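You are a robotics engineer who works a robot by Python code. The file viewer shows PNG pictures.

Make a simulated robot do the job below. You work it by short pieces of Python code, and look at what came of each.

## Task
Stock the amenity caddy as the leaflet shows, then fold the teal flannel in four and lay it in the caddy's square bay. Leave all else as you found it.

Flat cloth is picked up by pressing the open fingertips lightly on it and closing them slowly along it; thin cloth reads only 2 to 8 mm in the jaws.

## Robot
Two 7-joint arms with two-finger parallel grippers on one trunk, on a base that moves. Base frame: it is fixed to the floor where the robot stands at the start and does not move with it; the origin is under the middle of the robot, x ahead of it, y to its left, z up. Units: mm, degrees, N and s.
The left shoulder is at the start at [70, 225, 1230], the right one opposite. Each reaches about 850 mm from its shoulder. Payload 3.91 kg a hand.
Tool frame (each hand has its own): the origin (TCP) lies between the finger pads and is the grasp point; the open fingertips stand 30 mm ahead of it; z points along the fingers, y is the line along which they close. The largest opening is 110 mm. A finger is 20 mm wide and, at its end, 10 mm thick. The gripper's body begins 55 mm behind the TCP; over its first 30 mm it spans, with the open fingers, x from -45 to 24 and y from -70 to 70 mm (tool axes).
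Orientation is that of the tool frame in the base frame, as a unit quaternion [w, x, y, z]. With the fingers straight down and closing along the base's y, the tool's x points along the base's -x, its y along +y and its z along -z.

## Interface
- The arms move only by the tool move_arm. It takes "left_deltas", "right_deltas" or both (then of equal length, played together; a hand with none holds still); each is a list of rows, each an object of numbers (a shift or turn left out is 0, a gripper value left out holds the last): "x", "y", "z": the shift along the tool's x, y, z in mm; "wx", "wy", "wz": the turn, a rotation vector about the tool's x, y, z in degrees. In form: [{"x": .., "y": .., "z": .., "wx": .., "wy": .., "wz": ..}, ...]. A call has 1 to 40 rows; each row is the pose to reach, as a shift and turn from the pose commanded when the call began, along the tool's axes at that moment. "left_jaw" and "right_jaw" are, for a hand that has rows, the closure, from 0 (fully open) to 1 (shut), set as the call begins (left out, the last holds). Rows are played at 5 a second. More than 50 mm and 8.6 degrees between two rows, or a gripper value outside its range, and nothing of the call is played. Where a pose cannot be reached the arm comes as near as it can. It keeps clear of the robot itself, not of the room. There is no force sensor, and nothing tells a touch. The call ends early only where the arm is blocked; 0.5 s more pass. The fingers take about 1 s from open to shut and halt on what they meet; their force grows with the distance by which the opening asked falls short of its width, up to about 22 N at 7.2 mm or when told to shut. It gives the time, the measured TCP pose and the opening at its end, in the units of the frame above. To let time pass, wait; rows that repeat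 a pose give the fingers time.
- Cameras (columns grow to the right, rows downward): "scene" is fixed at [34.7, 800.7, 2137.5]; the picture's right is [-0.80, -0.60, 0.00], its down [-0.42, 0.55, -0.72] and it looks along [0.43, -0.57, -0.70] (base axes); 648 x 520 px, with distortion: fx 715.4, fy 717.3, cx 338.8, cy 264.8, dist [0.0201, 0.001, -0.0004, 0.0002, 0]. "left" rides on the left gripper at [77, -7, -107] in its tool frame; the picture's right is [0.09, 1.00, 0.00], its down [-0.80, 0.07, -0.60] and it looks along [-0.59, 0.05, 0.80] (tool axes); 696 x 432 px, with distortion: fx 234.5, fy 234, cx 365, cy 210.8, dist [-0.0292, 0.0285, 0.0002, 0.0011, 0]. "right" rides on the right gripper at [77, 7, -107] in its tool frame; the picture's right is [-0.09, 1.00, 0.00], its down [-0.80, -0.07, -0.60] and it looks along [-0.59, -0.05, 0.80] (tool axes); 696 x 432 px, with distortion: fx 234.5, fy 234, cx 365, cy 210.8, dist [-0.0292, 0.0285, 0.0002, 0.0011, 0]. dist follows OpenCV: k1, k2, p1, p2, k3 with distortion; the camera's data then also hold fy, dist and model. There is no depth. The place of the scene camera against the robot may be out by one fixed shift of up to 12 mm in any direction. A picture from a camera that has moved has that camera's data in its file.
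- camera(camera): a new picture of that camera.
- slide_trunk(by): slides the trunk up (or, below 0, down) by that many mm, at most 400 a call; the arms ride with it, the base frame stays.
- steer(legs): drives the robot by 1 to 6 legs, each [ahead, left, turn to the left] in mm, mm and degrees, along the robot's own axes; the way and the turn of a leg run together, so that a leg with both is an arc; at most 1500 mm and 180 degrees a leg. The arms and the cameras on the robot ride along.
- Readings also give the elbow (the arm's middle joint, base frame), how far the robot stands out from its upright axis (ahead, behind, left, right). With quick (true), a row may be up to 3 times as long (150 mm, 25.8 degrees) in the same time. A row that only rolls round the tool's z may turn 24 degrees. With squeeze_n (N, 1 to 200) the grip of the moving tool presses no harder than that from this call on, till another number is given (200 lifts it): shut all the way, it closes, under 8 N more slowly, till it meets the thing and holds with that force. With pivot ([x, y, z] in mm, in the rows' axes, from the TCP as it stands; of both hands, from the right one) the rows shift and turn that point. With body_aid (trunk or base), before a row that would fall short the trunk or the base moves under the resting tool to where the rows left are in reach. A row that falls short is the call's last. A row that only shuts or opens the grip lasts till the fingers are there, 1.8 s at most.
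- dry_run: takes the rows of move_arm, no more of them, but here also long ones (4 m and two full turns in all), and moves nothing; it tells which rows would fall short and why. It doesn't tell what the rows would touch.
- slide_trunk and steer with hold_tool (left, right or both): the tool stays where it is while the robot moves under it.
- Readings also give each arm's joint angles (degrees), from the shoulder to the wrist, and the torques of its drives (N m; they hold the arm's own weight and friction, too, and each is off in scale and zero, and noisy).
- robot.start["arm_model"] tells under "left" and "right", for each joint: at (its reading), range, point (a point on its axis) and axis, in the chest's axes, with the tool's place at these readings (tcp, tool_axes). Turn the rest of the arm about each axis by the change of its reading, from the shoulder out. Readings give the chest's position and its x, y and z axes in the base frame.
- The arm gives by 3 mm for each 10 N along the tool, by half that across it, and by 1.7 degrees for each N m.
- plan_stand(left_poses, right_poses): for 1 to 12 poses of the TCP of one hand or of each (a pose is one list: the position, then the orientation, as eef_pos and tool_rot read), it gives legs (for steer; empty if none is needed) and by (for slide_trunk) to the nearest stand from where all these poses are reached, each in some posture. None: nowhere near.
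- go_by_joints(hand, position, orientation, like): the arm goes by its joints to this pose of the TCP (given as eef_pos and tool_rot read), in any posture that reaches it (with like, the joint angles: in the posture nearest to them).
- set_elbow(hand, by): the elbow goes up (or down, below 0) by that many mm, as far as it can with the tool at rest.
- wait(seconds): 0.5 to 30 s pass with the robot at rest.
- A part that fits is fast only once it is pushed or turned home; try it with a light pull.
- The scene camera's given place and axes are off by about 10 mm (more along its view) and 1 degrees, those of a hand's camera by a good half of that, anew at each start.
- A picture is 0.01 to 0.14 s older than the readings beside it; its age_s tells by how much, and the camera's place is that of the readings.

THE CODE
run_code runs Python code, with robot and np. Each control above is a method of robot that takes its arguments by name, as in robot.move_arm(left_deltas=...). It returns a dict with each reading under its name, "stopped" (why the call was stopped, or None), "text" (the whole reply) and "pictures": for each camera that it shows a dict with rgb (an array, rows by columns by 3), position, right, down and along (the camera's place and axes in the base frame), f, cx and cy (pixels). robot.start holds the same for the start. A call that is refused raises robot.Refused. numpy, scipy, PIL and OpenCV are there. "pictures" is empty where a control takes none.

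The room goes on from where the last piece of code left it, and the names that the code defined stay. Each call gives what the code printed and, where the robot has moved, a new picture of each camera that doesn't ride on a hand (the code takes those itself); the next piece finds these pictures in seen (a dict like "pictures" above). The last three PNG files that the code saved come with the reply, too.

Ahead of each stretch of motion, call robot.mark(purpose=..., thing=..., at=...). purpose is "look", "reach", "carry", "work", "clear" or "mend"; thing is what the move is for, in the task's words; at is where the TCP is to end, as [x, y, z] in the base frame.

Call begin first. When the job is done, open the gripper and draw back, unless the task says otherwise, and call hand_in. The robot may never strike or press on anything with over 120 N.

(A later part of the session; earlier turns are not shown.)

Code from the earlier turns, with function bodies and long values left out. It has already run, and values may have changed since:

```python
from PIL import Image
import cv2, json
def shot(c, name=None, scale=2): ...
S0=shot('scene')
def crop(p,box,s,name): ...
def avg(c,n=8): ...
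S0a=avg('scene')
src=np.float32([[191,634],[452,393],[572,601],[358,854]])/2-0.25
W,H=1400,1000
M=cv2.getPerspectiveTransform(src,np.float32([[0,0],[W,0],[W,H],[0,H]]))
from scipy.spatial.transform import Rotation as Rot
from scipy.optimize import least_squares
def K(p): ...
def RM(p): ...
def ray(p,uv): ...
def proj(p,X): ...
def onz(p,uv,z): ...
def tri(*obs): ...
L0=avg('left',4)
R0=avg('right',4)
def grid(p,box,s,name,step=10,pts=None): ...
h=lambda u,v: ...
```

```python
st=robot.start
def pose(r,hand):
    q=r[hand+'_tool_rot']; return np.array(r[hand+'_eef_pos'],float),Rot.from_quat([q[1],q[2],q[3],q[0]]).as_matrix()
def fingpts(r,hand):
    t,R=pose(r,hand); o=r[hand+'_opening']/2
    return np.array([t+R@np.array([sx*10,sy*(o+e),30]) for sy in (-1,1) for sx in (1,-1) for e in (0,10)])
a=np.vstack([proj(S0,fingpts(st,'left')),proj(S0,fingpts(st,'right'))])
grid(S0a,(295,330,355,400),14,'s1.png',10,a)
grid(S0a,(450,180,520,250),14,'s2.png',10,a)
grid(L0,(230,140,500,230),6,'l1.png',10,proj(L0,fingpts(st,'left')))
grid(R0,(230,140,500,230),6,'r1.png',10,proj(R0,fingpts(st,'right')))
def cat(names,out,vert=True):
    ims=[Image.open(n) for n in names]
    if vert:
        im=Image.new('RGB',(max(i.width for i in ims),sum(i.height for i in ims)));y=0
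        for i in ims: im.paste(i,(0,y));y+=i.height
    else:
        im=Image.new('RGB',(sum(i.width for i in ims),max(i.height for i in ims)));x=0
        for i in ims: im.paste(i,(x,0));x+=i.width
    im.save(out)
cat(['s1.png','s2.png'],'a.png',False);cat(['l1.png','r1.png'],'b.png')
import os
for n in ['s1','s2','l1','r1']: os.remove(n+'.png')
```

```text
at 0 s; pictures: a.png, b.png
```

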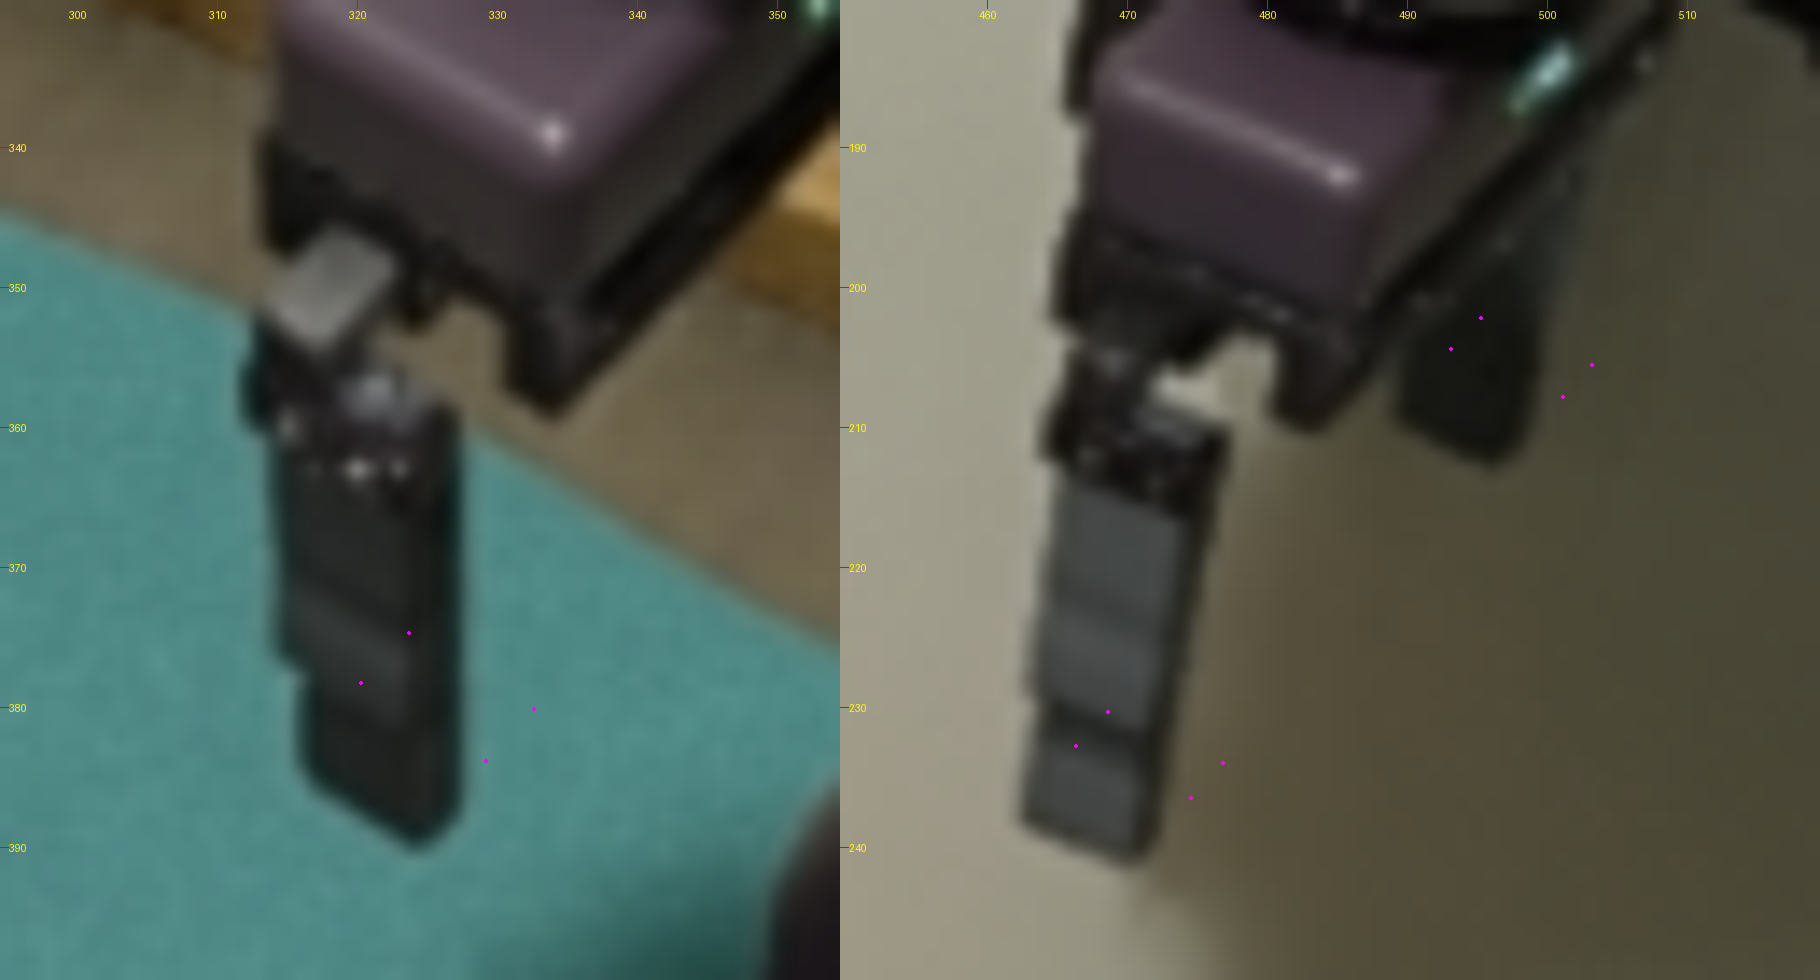

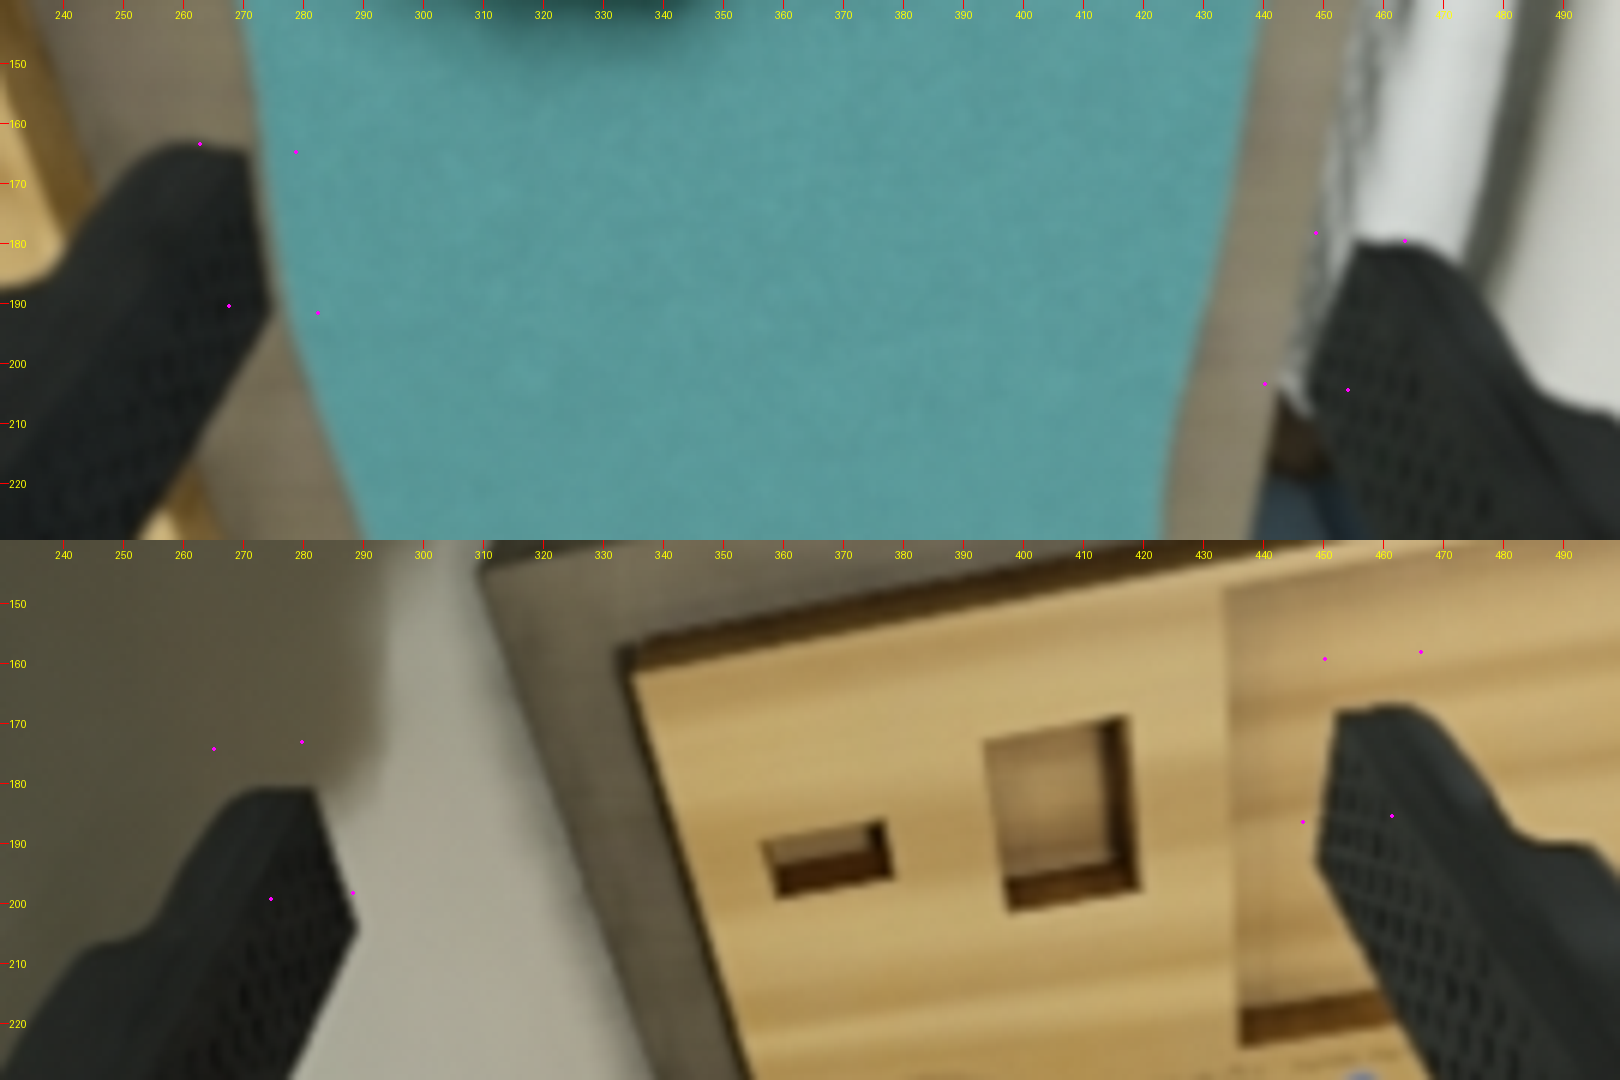

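```python
CAL={c:np.zeros(6) for c in ('scene','left','right')}
def cor(p,c=None,x=None):
    c=c or p['cam']; x=CAL[c] if x is None else x
    R=RM(p); q=dict(p); R2=Rot.from_rotvec(np.radians(x[3:])).as_matrix()@R
    q['position']=np.array(p['position'])+R.T@x[:3]; q['right'],q['down'],q['along']=R2; return q
S0['cam']=S0a['cam']='scene';L0['cam']='left';R0['cam']='right'
def fproj(p,X,x):
    R=p.setdefault('_R',RM(p)); c=(np.asarray(X)-p['position'])@R.T-x[:3]
    c=c@Rot.from_rotvec(np.radians(x[3:])).as_matrix().T
    a=c[:,0]/c[:,2];b=c[:,1]/c[:,2];k1,k2,p1,p2,k3=p['dist'];r2=a*a+b*b;g=1+k1*r2+k2*r2*r2
    return np.c_[p['f']*(a*g+2*p1*a*b+p2*(r2+2*a*a))+p['cx'],p['fy']*(b*g+p1*(r2+2*b*b)+2*p2*a*b)+p['cy']]
OBS=[]  # (pic,name or xyz,uv,sigma)
def add(p,box,s,d,sig=0.6):
    for n,(X,Y) in d.items(): OBS.append((p,n,np.array([box[0]+X/s-.5,box[1]+Y/s-.5]),sig))
add(L0,(0,90),5,dict(c_nl=(1077,121),c_bnl=(1060,149),c_bnr=(452,156),c_bfr=(797,618),c_snr=(278,267),c_snl=(441,272),c_sfl=(590,455),c_sfr=(453,457),
  c_knr=(61,331),c_knl=(219,334),c_kfl=(291,402),c_kfr=(142,402),c_well=(547,674),c_pdot=(802,672),c_pink=(838,719),c_fr=(497,785),c_fl=(1322,764),
  f_nr=(1305,74),f_fr=(1470,768),k_nr=(335,1008),k_nl=(452,1010),k_fl=(480,1039),k_fr=(362,1036)))
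add(R0,(300,100),5,dict(t_nr=(48,226),c_nr=(176,312),c_nl=(1264,109),c_bnl=(1233,134),c_bnr=(668,240),c_bfr=(683,625),c_bfl=(1124,555),
  c_snr=(469,367),c_snl=(591,345),c_sfl=(602,492),c_sfr=(490,512),c_knr=(284,451),c_knl=(388,432),c_kfl=(396,483),c_kfr=(297,500),c_well=(435,703),
  c_pdot=(657,673),c_pink=(658,716),c_blue=(781,698),f_nr=(1441,20),f_fr=(1185,690)))
add(S0a,(270,180),7,dict(c_nr=(1255,625),t_nr=(1365,637),c_fl=(155,965),c_kfr=(1022,580),c_knr=(1077,597),c_knl=(1035,665),c_kfl=(980,646),c_snr=(1043,736),c_snl=(995,814),c_bnr=(1041,903),
  c_green=(274,934),c_yellow=(356,836),f_fr=(8,1081),k_fr=(528,150),k_nr=(568,172),k_nl=(505,217),k_fl=(466,197)),0.4)
add(S0a,(0,0),2,dict(f_nl=(616,975),f_fl=(390,846),t_nl=(628,1010)))
add(L0,(0,0),2,dict(f_nl=(901,203),f_fl=(846,485),t_nl=(933,160)))
def addtool(p,r,hand,box,s,lst,sig):
    t,R=pose(r,hand);o=r[hand+'_opening']/2
    for (sx,sy,e),(X,Y) in lst: OBS.append((p,t+R@np.array([10*sx,sy*(o+e),30]),np.array([box[0]+X/s-.5,box[1]+Y/s-.5]),sig))
addtool(L0,st,'left',(230,140),6,[((1,-1,0),(248,150)),((-1,-1,0),(271,312)),((1,1,0),(1354,238)),((-1,1,0),(1304,395))],1.2)
addtool(R0,st,'right',(230,140),6,[((1,-1,0),(315,248)),((-1,-1,0),(360,388)),((1,1,0),(1336,170)),((-1,1,0),(1314,322))],1.2)
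addtool(S0a,st,'left',(295,330),14,[((1,1,9),(415,853)),((-1,1,9),(300,775)),((1,1,0),(463,810))],.8)
addtool(S0a,st,'right',(450,180),14,[((1,1,9),(300,872)),((-1,1,9),(177,825)),((1,-1,0),(660,475)),((-1,-1,0),(552,425))],.8)
Z={'c':865.,'t':840.,'f':843.,'k':940.}; PT={}
def BA(verbose=True):
    names=sorted({o[1] for o in OBS if isinstance(o[1],str)})
    zk=sorted({n.split('_')[0] for n in names if n.split('_')[0] in Z})
    x0=list(np.concatenate([CAL[c] for c in CAL]))+[Z[k] for k in zk]; idx={}
    for n in names:
        ob=[(cor(o[0]),o[2]) for o in OBS if isinstance(o[1],str) and o[1]==n]; g=n.split('_')[0]
        P=PT[n] if n in PT else (onz(*ob[0],Z[g]) if g in Z else tri(*ob)[0])
        idx[n]=len(x0); x0+=list(P[:2] if g in Z else P)
    groups={}
    for o in OBS: groups.setdefault(id(o[0]),[]).append(o)
    def pt(x,n):
        if not isinstance(n,str): return n
        g=n.split('_')[0];i=idx[n]
        return np.array([x[i],x[i+1],x[18+zk.index(g)]]) if g in Z else x[i:i+3]
    ci={c:i*6 for i,c in enumerate(CAL)}
    def res(x):
        r=[]
        for g in groups.values():
            p=g[0][0];e=fproj(p,np.array([pt(x,o[1]) for o in g]),x[ci[p['cam']]:ci[p['cam']]+6])-np.array([o[2] for o in g])
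            r.append((e/np.array([[o[3]] for o in g])).ravel())
        r+= [x[:6]/np.array([10,10,15,1,1,1]),x[6:12]/np.array([4,4,8,.6,.6,.6]),x[12:18]/np.array([4,4,8,.6,.6,.6])]
        if 'f' in zk and 't' in zk: r.append([(x[18+zk.index('f')]-x[18+zk.index('t')]-3)/1.5])
        return np.concatenate(r)
    s=least_squares(res,np.array(x0),loss='soft_l1',f_scale=2,x_scale='jac');x=s.x
    for c in CAL: CAL[c]=x[ci[c]:ci[c]+6].copy()
    for i,k in enumerate(zk): Z[k]=x[18+i]
    for n in names: PT[n]=np.array(pt(x,n))
    sd=np.sqrt(np.diag(np.linalg.pinv(s.jac.T@s.jac)))
    if verbose:
        print(CAL,{k:(round(Z[k],1),round(sd[18+i],1)) for i,k in enumerate(zk)},'rms',np.sqrt(np.mean(s.fun**2)))
        for o in OBS:
            e=fproj(o[0],np.array([pt(x,o[1])]),CAL[o[0]['cam']])[0]-o[2]
            if np.linalg.norm(e)>2*o[3]+.3: print('  resid',o[0]['cam'],o[1],e)
    return {n:sd[idx[n]:idx[n]+2] for n in names}
sd=BA()
for n in PT: print(n,PT[n],sd[n])
```

```text
{'scene': array([ -2.81, -10.2 ,   5.77,  -0.04,  -0.49,   0.17]), 'left': array([ 0.32, -0.73, 12.23, -0.41,  0.02,  0.03]), 'right': array([-1.68, -5.15, -0.01,  0.19, -0.2 ,  0.2 ])} {'c': (np.float64(886.4), np.float64(1.6)), 'f': (np.float64(863.8), np.float64(2.0)), 'k': (np.float64(956.7), np.float64(2.5)), 't': (np.float64(859.0), np.float64(2.2))} rms 0.460650441371927
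c_bfl [716.83 -60.54 886.42] [2.34 1.76]
c_bfr [ 737.46 -228.57  886.42] [2.09 1.28]
c_blue [ 782.95 -182.77  886.42] [2.82 1.73]
c_bnl [553.8  -79.91 886.42] [1.3  0.95]
c_bnr [ 574.05 -248.6   886.42] [1.33 1.03]
c_fl [795.8  -44.52 886.42] [2.34 1.18]
c_fr [ 836.05 -381.56  886.42] [3.02 2.28]
c_green [772.85 -79.54 886.42] [2.32 1.47]
c_kfl [ 659.5  -340.64  886.42] [1.73 1.31]
c_kfr [ 664.38 -378.83  886.42] [1.78 1.4 ]
c_knl [ 637.72 -343.39  886.42] [1.63 1.27]
c_knr [ 642.8  -381.55  886.42] [1.71 1.39]
c_nl [546.34 -73.49 886.42] [1.3  0.96]
c_nr [ 585.36 -410.59  886.42] [1.54 1.54]
c_pdot [ 763.63 -237.19  886.42] [2.23 1.35]
c_pink [ 788.5  -234.2   886.42] [2.39 1.4 ]
c_sfl [ 670.83 -264.99  886.42] [1.77 1.21]
c_sfr [ 675.9  -307.1   886.42] [1.83 1.31]
c_snl [ 609.52 -272.45  886.42] [1.47 1.09]
c_snr [ 614.49 -314.33  886.42] [1.53 1.2 ]
c_well [ 772.56 -330.63  886.42] [2.38 1.58]
c_yellow [ 778.59 -131.94  886.42] [2.35 1.54]
f_fl [785.18 288.56 863.8 ] [2.58 1.73]
f_fr [815.57   9.34 863.8 ] [2.5  1.22]
f_nl [503.98 262.72 863.8 ] [1.27 1.32]
f_nr [532.63 -14.9  863.8 ] [1.36 0.96]
k_fl [ 904.02 -360.89  956.75] [3.26 2.71]
k_fr [ 902.1  -397.59  956.75] [3.26 2.86]
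k_nl [ 885.34 -360.17  956.75] [3.16 2.7 ]
k_nr [ 882.91 -395.34  956.75] [3.15 2.84]
t_nl [475.04 279.7  859.02] [1.25 1.31]
t_nr [ 561.9  -454.84  859.02] [1.67 1.91]
at 0 s; pictures: none, as the robot has not moved
```

```python
Sc=cor(S0a); zt=Z['t']
g=lambda X,Y:(250+X/8-.5,180+Y/8-.5)
def upright(top,front,wpx):
    # front = lowest point of base outline
    F=onz(Sc,g(*front),zt); d=np.linalg.norm(F-Sc['position']); dep=(F-Sc['position'])@Sc['along']
    D=wpx/8*dep/Sc['f']; hd=(F-Sc['position'])[:2];hd/=np.linalg.norm(hd)
    C=F[:2]+hd*D/2
    o,dd=ray(Sc,g(*top)); t=(C-o[:2])@dd[:2]/(dd[:2]@dd[:2]); T=o+t*dd
    return C,D,T,T[2]-zt
for n,a in dict(pink=((300,135),(308,358),84),green=((266,388),(277,612),87),yellow=((177,485),(190,715),90),blue=((455,305),(463,530),86),tumbler=((483,170),(490,418),190),lid=((441,750),(443,872),238)).items():
    print(n,*upright(*a))
B=onz(Sc,g(515,605),zt);print('soap bottom',B)
for z in (zt+28,zt+32,zt+36): print(z,[onz(Sc,g(*a),z) for a in [(562,457),(727,499),(681,577),(514,535)]])
print('carton bottom',onz(Sc,g(732,478),zt),onz(Sc,g(692,450),zt))
print('table far right',onz(Sc,g(262,172),zt),'far left',onz(Sc,h(192,770),zt))
print('leaflet bottom',onz(Sc,h(572,601),zt),onz(Sc,h(358,854),zt))
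print('wall corner',[onz(Sc,h(545,415),z) for z in (zt,zt-50)])
th=np.arctan2(*( (PT['c_nr']-PT['c_nl'])[[0,1]]*[1,-1]));print(np.degrees(th))
for n in ('k_nr','k_nl','k_fl','k_fr'): print(PT[n])
# leaflet top corners: plane through bottom edge
A=onz(Sc,h(572,601),zt);Bq=onz(Sc,h(358,854),zt);u=(A-Bq)/np.linalg.norm(A-Bq)
for P,uv in ((A,h(452,393)),(Bq,h(191,634))):
    o,d=ray(Sc,uv);t=(P-o)@u/(d@u);print('leaflet top',o+t*d)
Image.fromarray(L0['rgb']).resize((1392,864)).save('l.png')
```

```text
pink [1046.42 -330.2 ] 28.747191394640048 [1045.39 -331.11  944.34] 85.31943754541453
green [ 973.62 -226.53] 28.390812563476167 [ 972.96 -227.13  943.16] 84.14759736238534
yellow [ 965.31 -172.78] 28.822365242843805 [ 964.23 -173.82  944.77] 85.7567900360084
blue [ 949.58 -294.64] 28.50238684767292 [ 949.87 -294.4   944.17] 85.14859574084267
tumbler [ 988.52 -357.82] 64.31007210389653 [ 988.7  -357.68  940.19] 81.17027579087721
lid [ 871.15 -185.22] 74.16976687673524 [ 870.59 -185.7   875.68] 16.667825425159435
soap bottom [ 904.36 -265.69  859.02]
887.0170714357714 [array([ 917.11, -307.56,  887.02]), array([ 861.72, -324.  ,  887.02]), array([ 851.23, -285.18,  887.02]), array([ 906.25, -268.3 ,  887.02])]
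891.0170714357714 [array([ 914.33, -304.05,  891.02]), array([ 859.11, -320.44,  891.02]), array([ 848.65, -281.74,  891.02]), array([ 903.5 , -264.91,  891.02])]
895.0170714357714 [array([ 911.54, -300.54,  895.02]), array([ 856.5 , -316.87,  895.02]), array([ 846.07, -278.3 ,  895.02]), array([ 900.75, -261.52,  895.02])]
carton bottom [ 884.9  -358.34  859.02] [ 904.   -361.45  859.02]
table far right [1114.14 -387.04  859.02] far left [1028.    347.54  859.02]
leaflet bottom [859.47 -97.33 859.02] [805.84 313.95 859.02]
wall corner [array([1118.55, -348.73,  859.02]), array([1160.48, -393.28,  809.02])]
6.601614351599853
[ 882.91 -395.34  956.75]
[ 885.34 -360.17  956.75]
[ 904.02 -360.89  956.75]
[ 902.1  -397.59  956.75]
leaflet top [1005.24  -78.32 1124.08]
leaflet top [ 957.49  333.73 1115.87]
at 0 s; pictures: l.png
```

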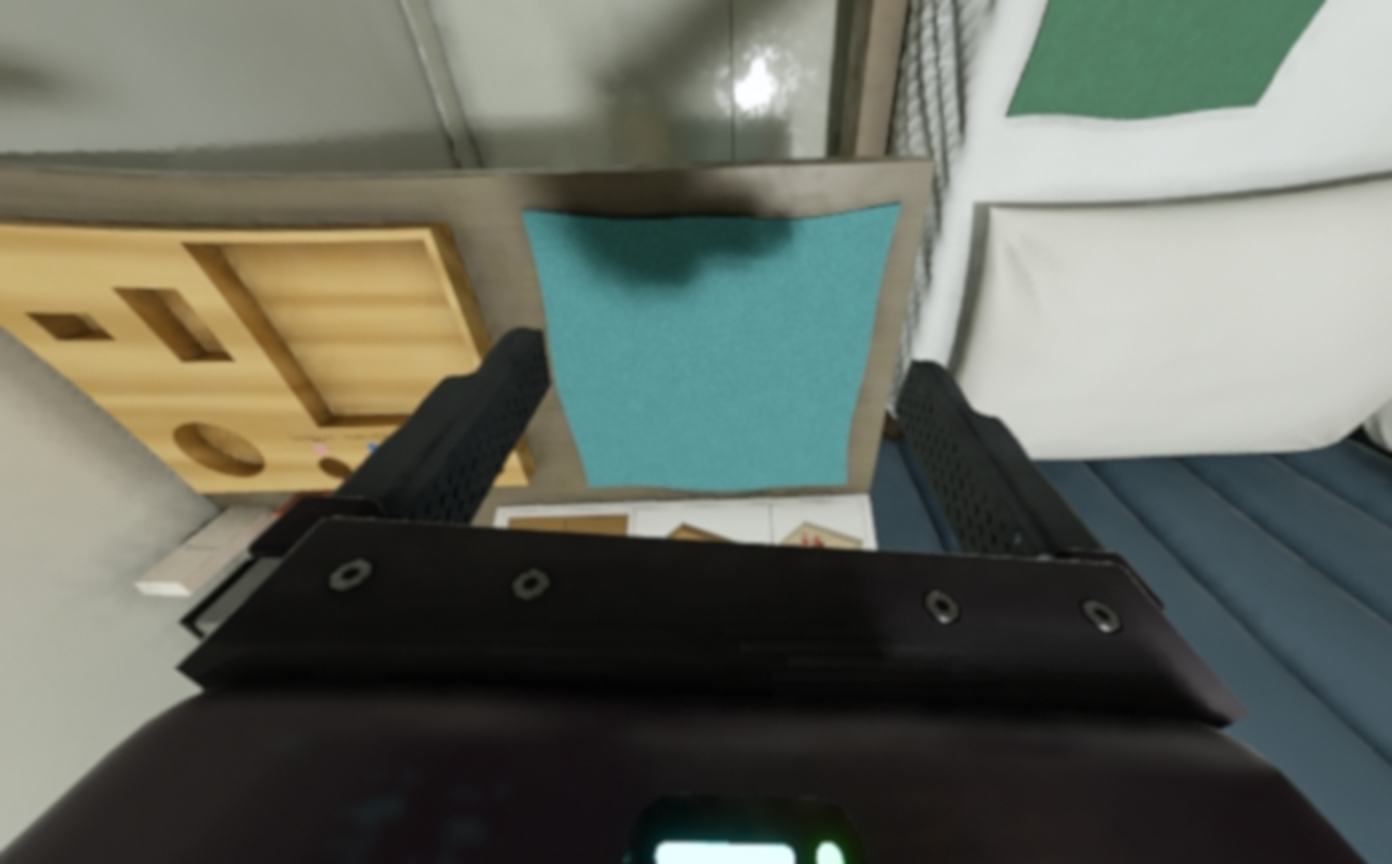

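```python
TH=np.radians(6.8); A_=np.array([np.cos(TH),np.sin(TH),0]); L_=np.array([-np.sin(TH),np.cos(TH),0]); U_=np.array([0,0,1.])
RT=np.c_[A_,L_,U_]
T=lambda P:RT.T@np.array(P,float)      # base -> table frame
W=lambda a,l,z:RT@np.array([a,l,z],float)
Lc,Rc=cor(L0),cor(R0)
print('bed foot R',T(onz(Rc,h(1045,185),0)),T(onz(Rc,h(1073,5),0)),'L',T(onz(Lc,h(827,150),0)),T(onz(Lc,h(835,5),0)))
print('wall foot R',T(onz(Rc,h(718,245),0)),T(onz(Rc,h(668,5),0)),'L',T(onz(Lc,h(485,165),0)),T(onz(Lc,h(428,5),0)))
def lineplane(p,uv1,uv2):
    o,d1=ray(p,uv1);_,d2=ray(p,uv2);n=RT.T@np.cross(d1,d2);n/=np.linalg.norm(n);return n,n@T(o)
def line2(a,b):
    (n1,c1),(n2,c2)=a,b; return np.linalg.solve(np.array([n1,n2,[1,0,0]]),[c1,c2,400]),np.cross(n1,n2)
print('skirting top',line2(lineplane(Rc,h(707,245),h(653,5)),lineplane(Lc,h(460,165),h(402,5))))
print('bed rail a',line2(lineplane(Rc,h(1150,163),h(1228,5)),lineplane(Lc,h(857,153),h(873,5))))
print('bed rail b',line2(lineplane(Rc,h(1095,175),h(1140,5)),lineplane(Lc,h(840,153),h(853,5))))
for n in PT: print(n,T(PT[n]))
grid(S0,(60,380,400,520),5,'s.png',20)
grid(R0,(270,0,696,160),4,'r.png',20)
```

```text
bed foot R [739.68 311.4    0.  ] [412.51 293.74   0.  ] L [585.85 296.94   0.  ] [337.   289.18   0.  ]
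wall foot R [ 719.57 -495.37    0.  ] [ 241.42 -492.98    0.  ] L [ 591.07 -500.91    0.  ] [ 317.71 -514.55   -0.  ]
skirting top (array([ 400.  , -512.87,   96.99]), array([-0.37,  0.  ,  0.02]))
bed rail a (array([400.  , 272.05, 400.96]), array([-0.42, -0.03,  0.12]))
bed rail b (array([400.  , 284.6 , 204.52]), array([-0.37, -0.  , -0.  ]))
c_bfl [ 704.62 -144.99  886.42]
c_bfr [ 705.21 -314.28  886.42]
c_blue [ 755.8  -274.19  886.42]
c_bnl [ 540.44 -144.92  886.42]
c_bnr [ 540.58 -314.82  886.42]
c_fl [ 784.93 -138.43  886.42]
c_fr [ 784.99 -477.87  886.42]
c_green [ 757.99 -170.48  886.42]
c_kfl [ 614.53 -416.33  886.42]
c_kfr [ 614.86 -454.83  886.42]
c_knl [ 592.58 -416.48  886.42]
c_knr [ 593.1  -454.98  886.42]
c_nl [ 533.8  -137.66  886.42]
c_nr [ 532.62 -477.01  886.42]
c_pdot [ 730.17 -325.93  886.42]
c_pink [ 755.23 -325.91  886.42]
c_sfl [ 634.74 -342.56  886.42]
c_sfr [ 634.78 -384.97  886.42]
c_snl [ 572.97 -342.7   886.42]
c_snr [ 572.95 -384.88  886.42]
c_well [ 727.98 -419.78  886.42]
c_yellow [ 757.49 -223.2   886.42]
f_fl [813.82 193.56 863.8 ]
f_fr [810.94 -87.3  863.8 ]
f_nl [531.54 201.2  863.8 ]
f_nr [527.12 -77.86 863.8 ]
k_fl [ 854.93 -465.4   956.75]
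k_fr [ 848.68 -501.6   956.75]
k_nl [ 836.46 -462.46  956.75]
k_nr [ 829.89 -497.1   956.75]
t_nl [504.81 221.49 859.02]
t_nr [ 504.09 -518.18  859.02]
at 0 s; pictures: s.png, r.png
```

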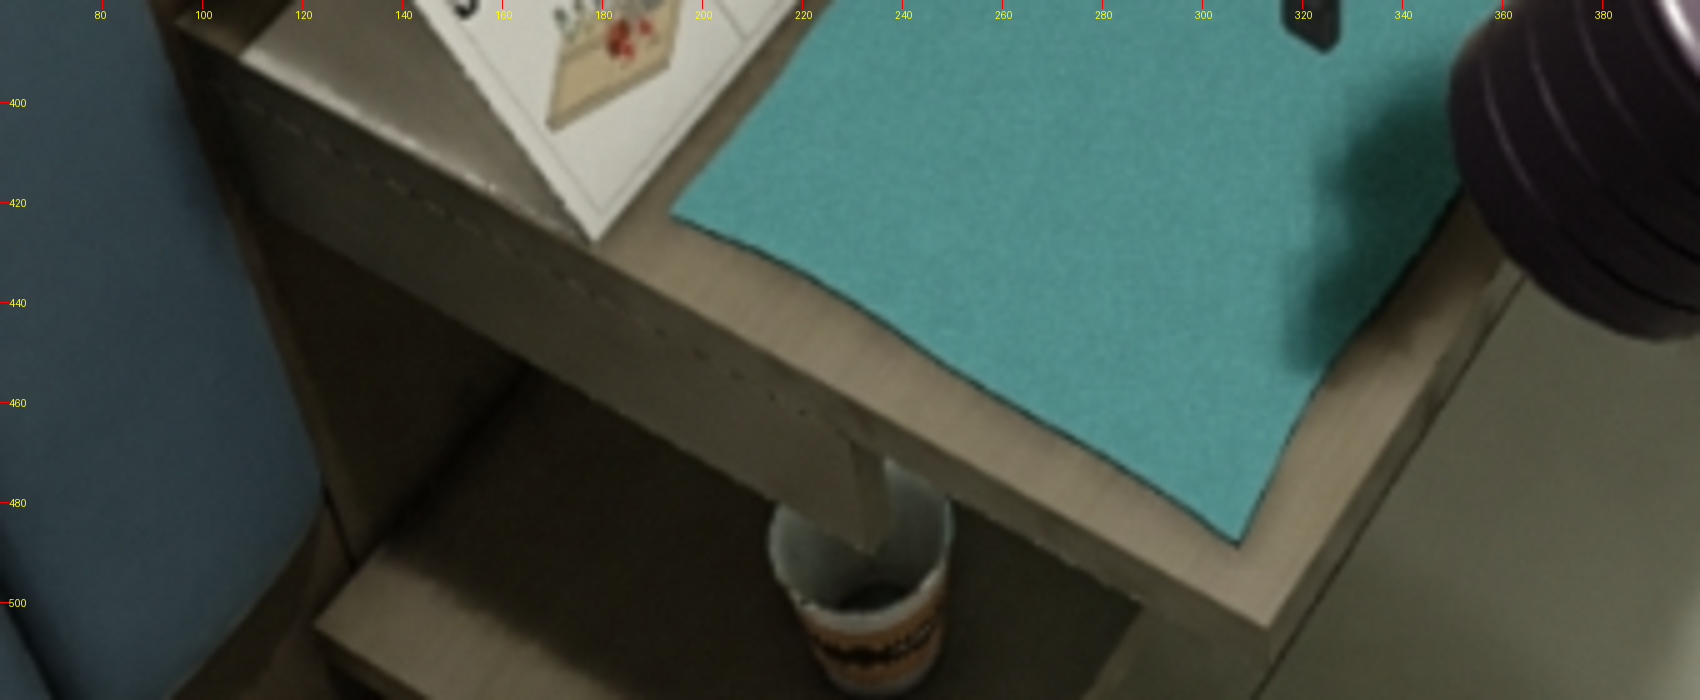

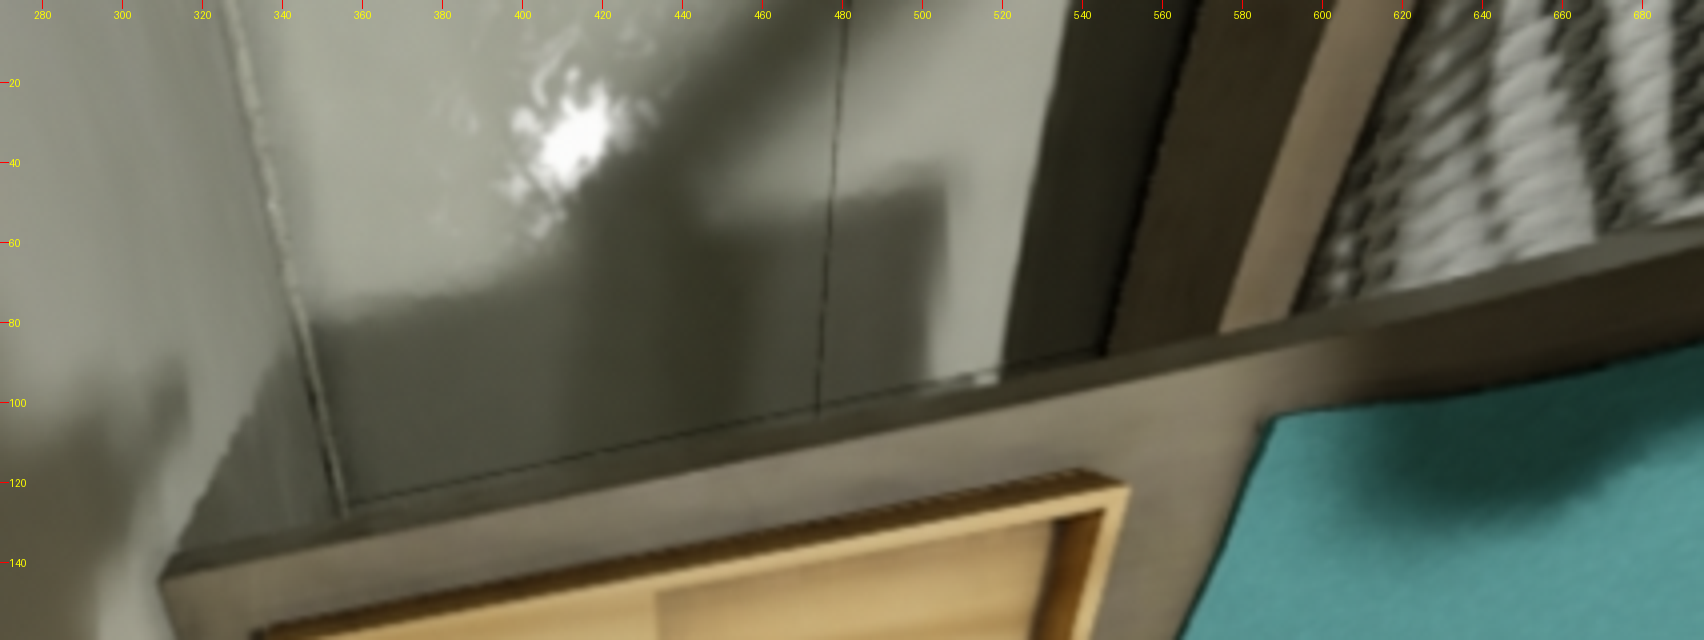

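```python
AM=robot.start['arm_model']
def rotm(ax,ang):
    x,y,z=ax;c=np.cos(ang);s=np.sin(ang);C=1-c
    return np.array([[c+x*x*C,x*y*C-z*s,x*z*C+y*s],[y*x*C+z*s,c+y*y*C,y*z*C-x*s],[z*x*C-y*s,z*y*C+x*s,c+z*z*C]])
MOD={hd:dict(at=np.array(m['at']),rng=np.array(m['range']),pt=np.array(m['point']),ax=np.array(m['axis'])/np.linalg.norm(m['axis'],axis=1)[:,None],tcp=np.array(m['tcp']),ta=np.array(m['tool_axes']).T) for hd,m in AM.items()}
def fk(hd,q,ch):
    m=MOD[hd];R=ch[1].copy();t=ch[0].copy();pts=[];axs=[]
    for i in range(7):
        p=R@m['pt'][i]+t;pts.append(p);axs.append(R@m['ax'][i])
        R=R@rotm(m['ax'][i],np.radians(q[i]-m['at'][i]));t=p-R@m['pt'][i]
    return R@m['tcp']+t,R@m['ta'],np.array(pts),np.array(axs)
def chest(r): return np.array(r['chest position'],float),np.array(r['chest axes'],float).T
print(fk('right',st['right_joint angles'],chest(st))[:2],pose(st,'right'))
def ori(head,tilt,flip=True):
    """fingers point down, leaning by tilt toward heading (deg, from the table's ahead); flip: camera on the heading side (on top)"""
    hh=np.radians(head)+TH;t=np.radians(tilt);f=np.array([np.cos(hh),np.sin(hh),0])
    z=f*np.sin(t)-U_*np.cos(t);x=f*np.cos(t)+U_*np.sin(t)
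    if not flip:x=-x
    return np.c_[x,np.cross(z,x),z]
def quat(R):
    q=Rot.from_matrix(R).as_quat();return [float(q[3]),float(q[0]),float(q[1]),float(q[2])]
def ik(hd,P,R,ch,q0,w=0.0):
    m=MOD[hd];lo,hi=m['rng'].T;q=np.clip(np.array(q0,float),lo+1,hi-1)
    for it in range(60):
        p,r,pts,axs=fk(hd,q,ch);e=np.r_[P-p,Rot.from_matrix(R@r.T).as_rotvec()*200]
        if np.linalg.norm(e)<.3:break
        J=np.r_[np.cross(axs,p-pts).T,axs.T*200]
        n=np.linalg.norm(e);e2=e*min(1,80/n)
        for k in range(3):
            dq=np.degrees(J.T@np.linalg.solve(J@J.T+100*np.eye(6),e2))
            bad=((q+dq<lo+1)&(q<lo+1.5))|((q+dq>hi-1)&(q>hi-1.5))
            if not bad.any():break
            J[:,bad]=0
        q=np.clip(q+dq,lo+1,hi-1)
    return q,np.linalg.norm(e)
def stand(a,l,hdg,z):
    return W(a,l,z),rotm([0,0,1],TH+np.radians(hdg))
rng=np.random.default_rng(0)
def sols(hd,P,R,ch,n=25):
    out=[];lo,hi=MOD[hd]['rng'].T
    for i in range(n):
        q,e=ik(hd,P,R,ch,MOD[hd]['at']+rng.normal(0,1,7)*[50,40,60,20,40,40,0]+np.r_[np.zeros(6),rng.uniform(-300,0)])
        if e<1: out.append(q)
    return out
def show(hd,q,ch):
    p,r,pts,ax=fk(hd,q,ch);lo,hi=MOD[hd]['rng'].T
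    return f"q {np.round(q)} marg {np.min(np.minimum(q-lo,hi-q)):.0f} elbow {np.round(T(pts[3]))} w5 {np.round(T(pts[4]))} w6 {np.round(T(pts[5]))}"
ch=stand(270,0,0,1230)
for nm,P,R in [('pink',W(1000,-451,930),ori(-45,40)),('green',W(940,-340,920),ori(0,35)),('ghole',W(758,-170,930),ori(0,35)),('carton',W(842,-481,940),ori(-90,40)),('kslot',W(604,-436,945),ori(-90,40))]:
    print(nm);ss=sols('right',P,R,ch);ss.sort(key=lambda q:T(fk('right',q,ch)[2][3])[2])
    for q in ss[::max(1,len(ss)//5)]: print('  ',show('right',q,ch))
for uv,z in [((1140,830),1230),((1175,700),1300),((1245,520),1500)]: print(onz(Sc,h(*uv),z))
```

```text
(array([ 496.24, -352.38, 1147.51]), array([[-1.,  0.,  0.],
       [ 0.,  1., -0.],
       [-0., -0., -1.]])) (array([ 502.1, -353.2, 1144.9]), array([[-1.,  0., -0.],
       [-0.,  1.,  0.],
       [ 0.,  0., -1.]]))
pink
   q [ 55.   4.  14.  40.  45. -48. 164.] marg 8 elbow [ 592. -248. 1076.] w5 [ 872. -302. 1080.] w6 [ 914. -365. 1076.]
   q [ 64.  34. -50.  42. -42. -53. -78.] marg 40 elbow [ 573. -378. 1131.] w5 [ 858. -392. 1118.] w6 [ 914. -365. 1076.]
   q [ 64.  34. -51.  42. -42. -52. -78.] marg 40 elbow [ 573. -378. 1132.] w5 [ 859. -392. 1119.] w6 [ 914. -365. 1076.]
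   q [ 70.  34. -62.  39. -46. -46. -68.] marg 37 elbow [ 580. -378. 1150.] w5 [ 865. -387. 1128.] w6 [ 914. -365. 1076.]
   q [ 71.  34. -64.  39. -47. -45. -67.] marg 37 elbow [ 582. -377. 1154.] w5 [ 866. -386. 1130.] w6 [ 914. -365. 1076.]
green
   q [ 30.   1.  19.  80. -10. -75. 171.] marg 1 elbow [ 500. -236.  980.] w5 [ 761. -328. 1051.] w6 [ 831. -340. 1076.]
   q [ 30.   1.  19.  80. -10. -75. 171.] marg 1 elbow [ 500. -236.  980.] w5 [ 761. -329. 1051.] w6 [ 831. -340. 1076.]
   q [ 30.  -0.  20.  80.  -7. -75. 167.] marg 5 elbow [ 501. -231.  980.] w5 [ 762. -324. 1051.] w6 [ 831. -340. 1076.]
ghole
   q [ 41.  46. -48. 118. -81. -55. -44.] marg 3 elbow [ 489. -431. 1077.] w5 [ 660. -213. 1146.] w6 [ 649. -170. 1086.]
   q [-65. 141.  44. 122. -46. -32. -17.] marg 1 elbow [ 560. -402. 1321.] w5 [ 643. -181. 1160.] w6 [ 649. -170. 1086.]
   q [-65. 141.  44. 122. -45. -32. -17.] marg 1 elbow [ 560. -401. 1322.] w5 [ 643. -181. 1160.] w6 [ 649. -170. 1086.]
   q [ 117.   37. -138.  122.  -44.  -31.  -16.] marg 9 elbow [ 561. -395. 1330.] w5 [ 642. -180. 1160.] w6 [ 649. -170. 1086.]
   q [-60. 146.  38. 122. -41. -30. -14.] marg 1 elbow [ 564. -382. 1345.] w5 [ 641. -179. 1160.] w6 [ 649. -170. 1086.]
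   q [-60. 146.  38. 122. -41. -30. -14.] marg 1 elbow [ 564. -382. 1345.] w5 [ 641. -179. 1160.] w6 [ 649. -170. 1086.]
carton
   q [  36.   31.   -7.   72.  -44. -105.  -58.] marg 10 elbow [ 503. -375. 1032.] w5 [ 781. -401. 1096.] w6 [ 842. -359. 1086.]
   q [  99.   34. -130.   59.  -81.  -12.   26.] marg 3 elbow [ 591. -379. 1261.] w5 [ 848. -322. 1151.] w6 [ 842. -359. 1086.]
kslot
   q [ -21.   35.   12.  131.   -8. -114.  -82.] marg 1 elbow [ 267. -399.  996.] w5 [ 536. -341. 1073.] w6 [ 604. -314. 1090.]
   q [-51. 131.  21. 126. -83. -16.  67.] marg 1 elbow [ 503. -445. 1346.] w5 [ 623. -274. 1151.] w6 [ 604. -314. 1091.]
   q [-50. 133.  20. 126. -82. -16.  67.] marg 2 elbow [ 506. -440. 1351.] w5 [ 623. -273. 1151.] w6 [ 604. -314. 1091.]
   q [-49. 134.  19. 126. -80. -15.  67.] marg 4 elbow [ 508. -435. 1357.] w5 [ 622. -273. 1151.] w6 [ 604. -314. 1091.]
   q [-48. 138.  15. 126. -76. -13.  68.] marg 8 elbow [ 514. -421. 1370.] w5 [ 620. -272. 1151.] w6 [ 604. -314. 1091.]
   q [-46. 144.  11. 127. -70. -11.  70.] marg 3 elbow [ 523. -398. 1388.] w5 [ 617. -270. 1150.] w6 [ 604. -314. 1091.]
   q [-45. 146.   9. 127. -68. -10.  70.] marg 1 elbow [ 526. -389. 1394.] w5 [ 616. -270. 1150.] w6 [ 604. -314. 1091.]
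[ 131.34   82.61 1230.  ]
[ 151.33   12.26 1300.  ]
[ 149.38   27.93 1500.  ]
at 0 s; pictures: none, as the robot has not moved
```

```python
def ik2(hd,P,R,ch,q0):
    m=MOD[hd];sv=m['rng'][6].copy();m['rng']=m['rng'].astype(float);m['rng'][6]=[-999,999]
    q,e=ik(hd,P,R,ch,q0);m['rng'][6]=sv;q[6]=(q[6]+180)%360-180
    return q,(e if abs(q[6])<171 else 99)
def sols(hd,P,R,ch,n=80):
    out=[];lo,hi=MOD[hd]['rng'].T
    for i in range(n):
        q,e=ik2(hd,P,R,ch,rng.uniform(lo+10,hi-10))
        if e<1: out.append(q)
    return out
def listing(hd,P,R,ch,k=7):
    ss=sols(hd,P,R,ch)
    for br in (0,1):
        s2=[q for q in ss if (q[1]>90)==br]; s2.sort(key=lambda q:T(fk(hd,q,ch)[2][3])[2])
        for i in sorted(set(np.linspace(0,len(s2)-1,k if br==0 else 3).astype(int))) if s2 else []: print('  ',show(hd,s2[i],ch))
import time;t0=time.time()
ch=stand(280,-10,0,1230)
for nm,P,R in [('pink',W(1000,-451,930),ori(-45,40)),('green',W(940,-340,920),ori(0,35)),('ghole',W(758,-170,930),ori(0,35)),('phole',W(758,-326,930),ori(-20,35)),('tumb',W(939,-472,925),ori(-70,40)),('well',W(728,-420,930),ori(-70,40))]:
    print(nm);listing('right',P,R,ch,5)
print(time.time()-t0)
r=robot.dry_run(right_deltas=[dict(y=60,wz=90),dict(y=100,wz=170)]);print(r['text'])
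r=robot.plan_stand(right_poses=[list(W(1000,-451,930))+quat(ori(-45,40)),list(W(758,-170,930))+quat(ori(0,35))]);print(r['text'])
```

```text
pink
   q [  45.   16.   -9.   53.   22.  -66. -158.] marg 14 elbow [ 562. -316. 1040.] w5 [ 847. -335. 1058.] w6 [ 913. -365. 1076.]
   q [  49.   30.  -25.   54.  -21.  -67. -108.] marg 48 elbow [ 557. -375. 1071.] w5 [ 842. -386. 1085.] w6 [ 913. -365. 1076.]
   q [ 64.  36. -54.  46. -46. -53. -71.] marg 38 elbow [ 578. -397. 1132.] w5 [ 863. -394. 1123.] w6 [ 914. -365. 1076.]
   q [ 89. -12. 113.  52.  30.  12.  83.] marg 11 elbow [ 642. -190. 1217.] w5 [ 869. -341. 1131.] w6 [ 914. -365. 1076.]
   q [100.  -4. 146.  55.   5.  18.  53.] marg 1 elbow [ 643. -225. 1269.] w5 [ 860. -338. 1121.] w6 [ 913. -365. 1076.]
green
   q [  27.    5.   17.   82.  -27.  -74. -170.] marg 2 elbow [ 500. -266.  975.] w5 [ 761. -352. 1051.] w6 [ 831. -340. 1076.]
   q [ 37. -13.  26.  79.  43. -71. 112.] marg 10 elbow [ 538. -173. 1008.] w5 [ 795. -275. 1081.] w6 [ 831. -340. 1076.]
   q [  41.   41.  -28.   76.  -59.  -42. -101.] marg 25 elbow [ 512. -426. 1070.] w5 [ 791. -389. 1116.] w6 [ 831. -340. 1076.]
   q [  98.   50. -121.   81.  -36.   -9.  -59.] marg 26 elbow [ 551. -452. 1251.] w5 [ 794. -350. 1140.] w6 [ 831. -340. 1076.]
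   q [111. -10. 146.  81.  31.  -6.  15.] marg 1 elbow [ 628. -195. 1324.] w5 [ 794. -338. 1141.] w6 [ 831. -340. 1076.]
   q [-65. 144.  24.  83. -18.  -1. -38.] marg 1 elbow [ 578. -402. 1320.] w5 [ 789. -341. 1138.] w6 [ 831. -340. 1076.]
   q [-65. 145.  24.  83. -18.  -1. -38.] marg 1 elbow [ 578. -401. 1321.] w5 [ 789. -341. 1138.] w6 [ 831. -340. 1076.]
   q [-64. 146.  22.  83. -17.  -0. -36.] marg 1 elbow [ 580. -396. 1325.] w5 [ 788. -340. 1137.] w6 [ 831. -340. 1076.]
ghole
   q [   1.    5.   -2.  122.  -60.  -86. -115.] marg 22 elbow [ 372. -261.  932.] w5 [ 620. -238. 1071.] w6 [ 649. -170. 1086.]
   q [  1.  17. -28. 124.  42. -86. 170.] marg 2 elbow [ 370. -312.  941.] w5 [ 585. -158. 1048.] w6 [ 649. -170. 1086.]
   q [ 44.  46. -52. 119. -83. -56. -40.] marg 1 elbow [ 507. -439. 1081.] w5 [ 664. -210. 1148.] w6 [ 649. -170. 1085.]
   q [ 74.  51. -88. 121. -69. -45. -30.] marg 15 elbow [ 540. -456. 1177.] w5 [ 657. -196. 1155.] w6 [ 649. -170. 1086.]
   q [ 119.   33. -140.  124.  -44.  -31.  -11.] marg 7 elbow [ 578. -387. 1343.] w5 [ 643. -177. 1160.] w6 [ 649. -170. 1086.]
   q [-65. 143.  45. 123. -47. -33. -13.] marg 1 elbow [ 576. -403. 1324.] w5 [ 645. -179. 1160.] w6 [ 649. -170. 1086.]
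   q [-62. 146.  41. 124. -44. -31. -11.] marg 1 elbow [ 578. -391. 1338.] w5 [ 644. -178. 1160.] w6 [ 649. -170. 1086.]
   q [-62. 146.  41. 124. -44. -31. -11.] marg 1 elbow [ 578. -391. 1339.] w5 [ 644. -178. 1160.] w6 [ 649. -170. 1086.]
phole
   q [  -4.    6.   16.  123.  -39.  -85. -133.] marg 21 elbow [ 345. -272.  932.] w5 [ 594. -325. 1062.] w6 [ 656. -289. 1086.]
   q [  4.  19. -15. 118.  83. -88. 136.] marg 1 elbow [ 387. -325.  947.] w5 [ 630. -224. 1057.] w6 [ 656. -289. 1086.]
   q [ 27.  64. -33. 119. -77. -51. -40.] marg 7 elbow [ 426. -498. 1112.] w5 [ 652. -327. 1150.] w6 [ 656. -289. 1086.]
   q [ 63.  72. -75. 120. -66. -44. -32.] marg 18 elbow [ 446. -514. 1185.] w5 [ 651. -316. 1155.] w6 [ 656. -289. 1086.]
   q [ 123.   60. -146.  122.  -49.  -33.  -19.] marg 1 elbow [ 488. -488. 1304.] w5 [ 647. -300. 1159.] w6 [ 656. -289. 1086.]
   q [-65. 115.  45. 122. -53. -36. -22.] marg 1 elbow [ 478. -500. 1278.] w5 [ 648. -303. 1159.] w6 [ 656. -289. 1086.]
   q [-50. 129.  22. 123. -42. -30. -13.] marg 16 elbow [ 506. -461. 1345.] w5 [ 646. -294. 1160.] w6 [ 656. -289. 1086.]
   q [-44. 146.   9. 124. -29. -26.  -4.] marg 1 elbow [ 533. -399. 1398.] w5 [ 644. -287. 1160.] w6 [ 656. -289. 1086.]
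tumb
   q [  43.   24.  -26.   57.   36.  -83. -139.] marg 32 elbow [ 549. -349. 1042.] w5 [ 834. -328. 1042.] w6 [ 897. -357. 1071.]
   q [ 51.  33. -30.  55. -43. -81. -65.] marg 34 elbow [ 554. -391. 1083.] w5 [ 840. -396. 1100.] w6 [ 897. -357. 1071.]
   q [ 67. -12.  59.  47.  63.  -4. 141.] marg 11 elbow [ 623. -189. 1126.] w5 [ 883. -308. 1125.] w6 [ 897. -357. 1071.]
   q [  89.   30. -115.   43.  -69.  -22.   -4.] marg 15 elbow [ 615. -367. 1220.] w5 [ 887. -336. 1142.] w6 [ 897. -357. 1071.]
   q [101.  -7. 146.  62.  -4.  29.  71.] marg 1 elbow [ 641. -207. 1275.] w5 [ 847. -321. 1113.] w6 [ 897. -357. 1071.]
well
   q [   9.   10.   20.  110.  -80. -114.  -57.] marg 1 elbow [ 409. -291.  942.] w5 [ 649. -370. 1076.] w6 [ 686. -305. 1076.]
   q [   3.   50.  -22.  116.   33. -104. -116.] marg 11 elbow [ 374. -461. 1035.] w5 [ 620. -315. 1041.] w6 [ 686. -305. 1076.]
   q [  31.   62.  -61.  111.   76. -112. -137.] marg 3 elbow [ 435. -490. 1100.] w5 [ 635. -302. 1021.] w6 [ 686. -305. 1076.]
   q [ 115.   48. -141.  110.  -80.  -27.   41.] marg 4 elbow [ 540. -450. 1304.] w5 [ 699. -276. 1143.] w6 [ 686. -305. 1076.]
   q [ 118.   45. -146.  111.  -77.  -24.   42.] marg 1 elbow [ 546. -440. 1319.] w5 [ 697. -273. 1143.] w6 [ 686. -305. 1076.]
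   q [-65. 132.  39. 110. -80. -27.  41.] marg 1 elbow [ 541. -449. 1306.] w5 [ 699. -275. 1143.] w6 [ 686. -305. 1076.]
   q [-58. 140.  27. 112. -71. -21.  45.] marg 7 elbow [ 554. -421. 1340.] w5 [ 693. -270. 1141.] w6 [ 686. -305. 1076.]
   q [-55. 146.  20. 113. -65. -17.  47.] marg 1 elbow [ 562. -396. 1361.] w5 [ 690. -267. 1140.] w6 [ 686. -305. 1076.]
8.952430963516235
right hand would fall short: row 1, 2 (row 1: joint 5, 7 at its end (1 is at the shoulder); short by 28.0 mm and 42.0 degrees; another posture of the arm reaches the last pose; with body_aid the robot looks for a place from which the rows are in reach)
legs: [[375.0, 0.0, 0.0]]
by: 0.0
at 0 s; pictures: scene
```

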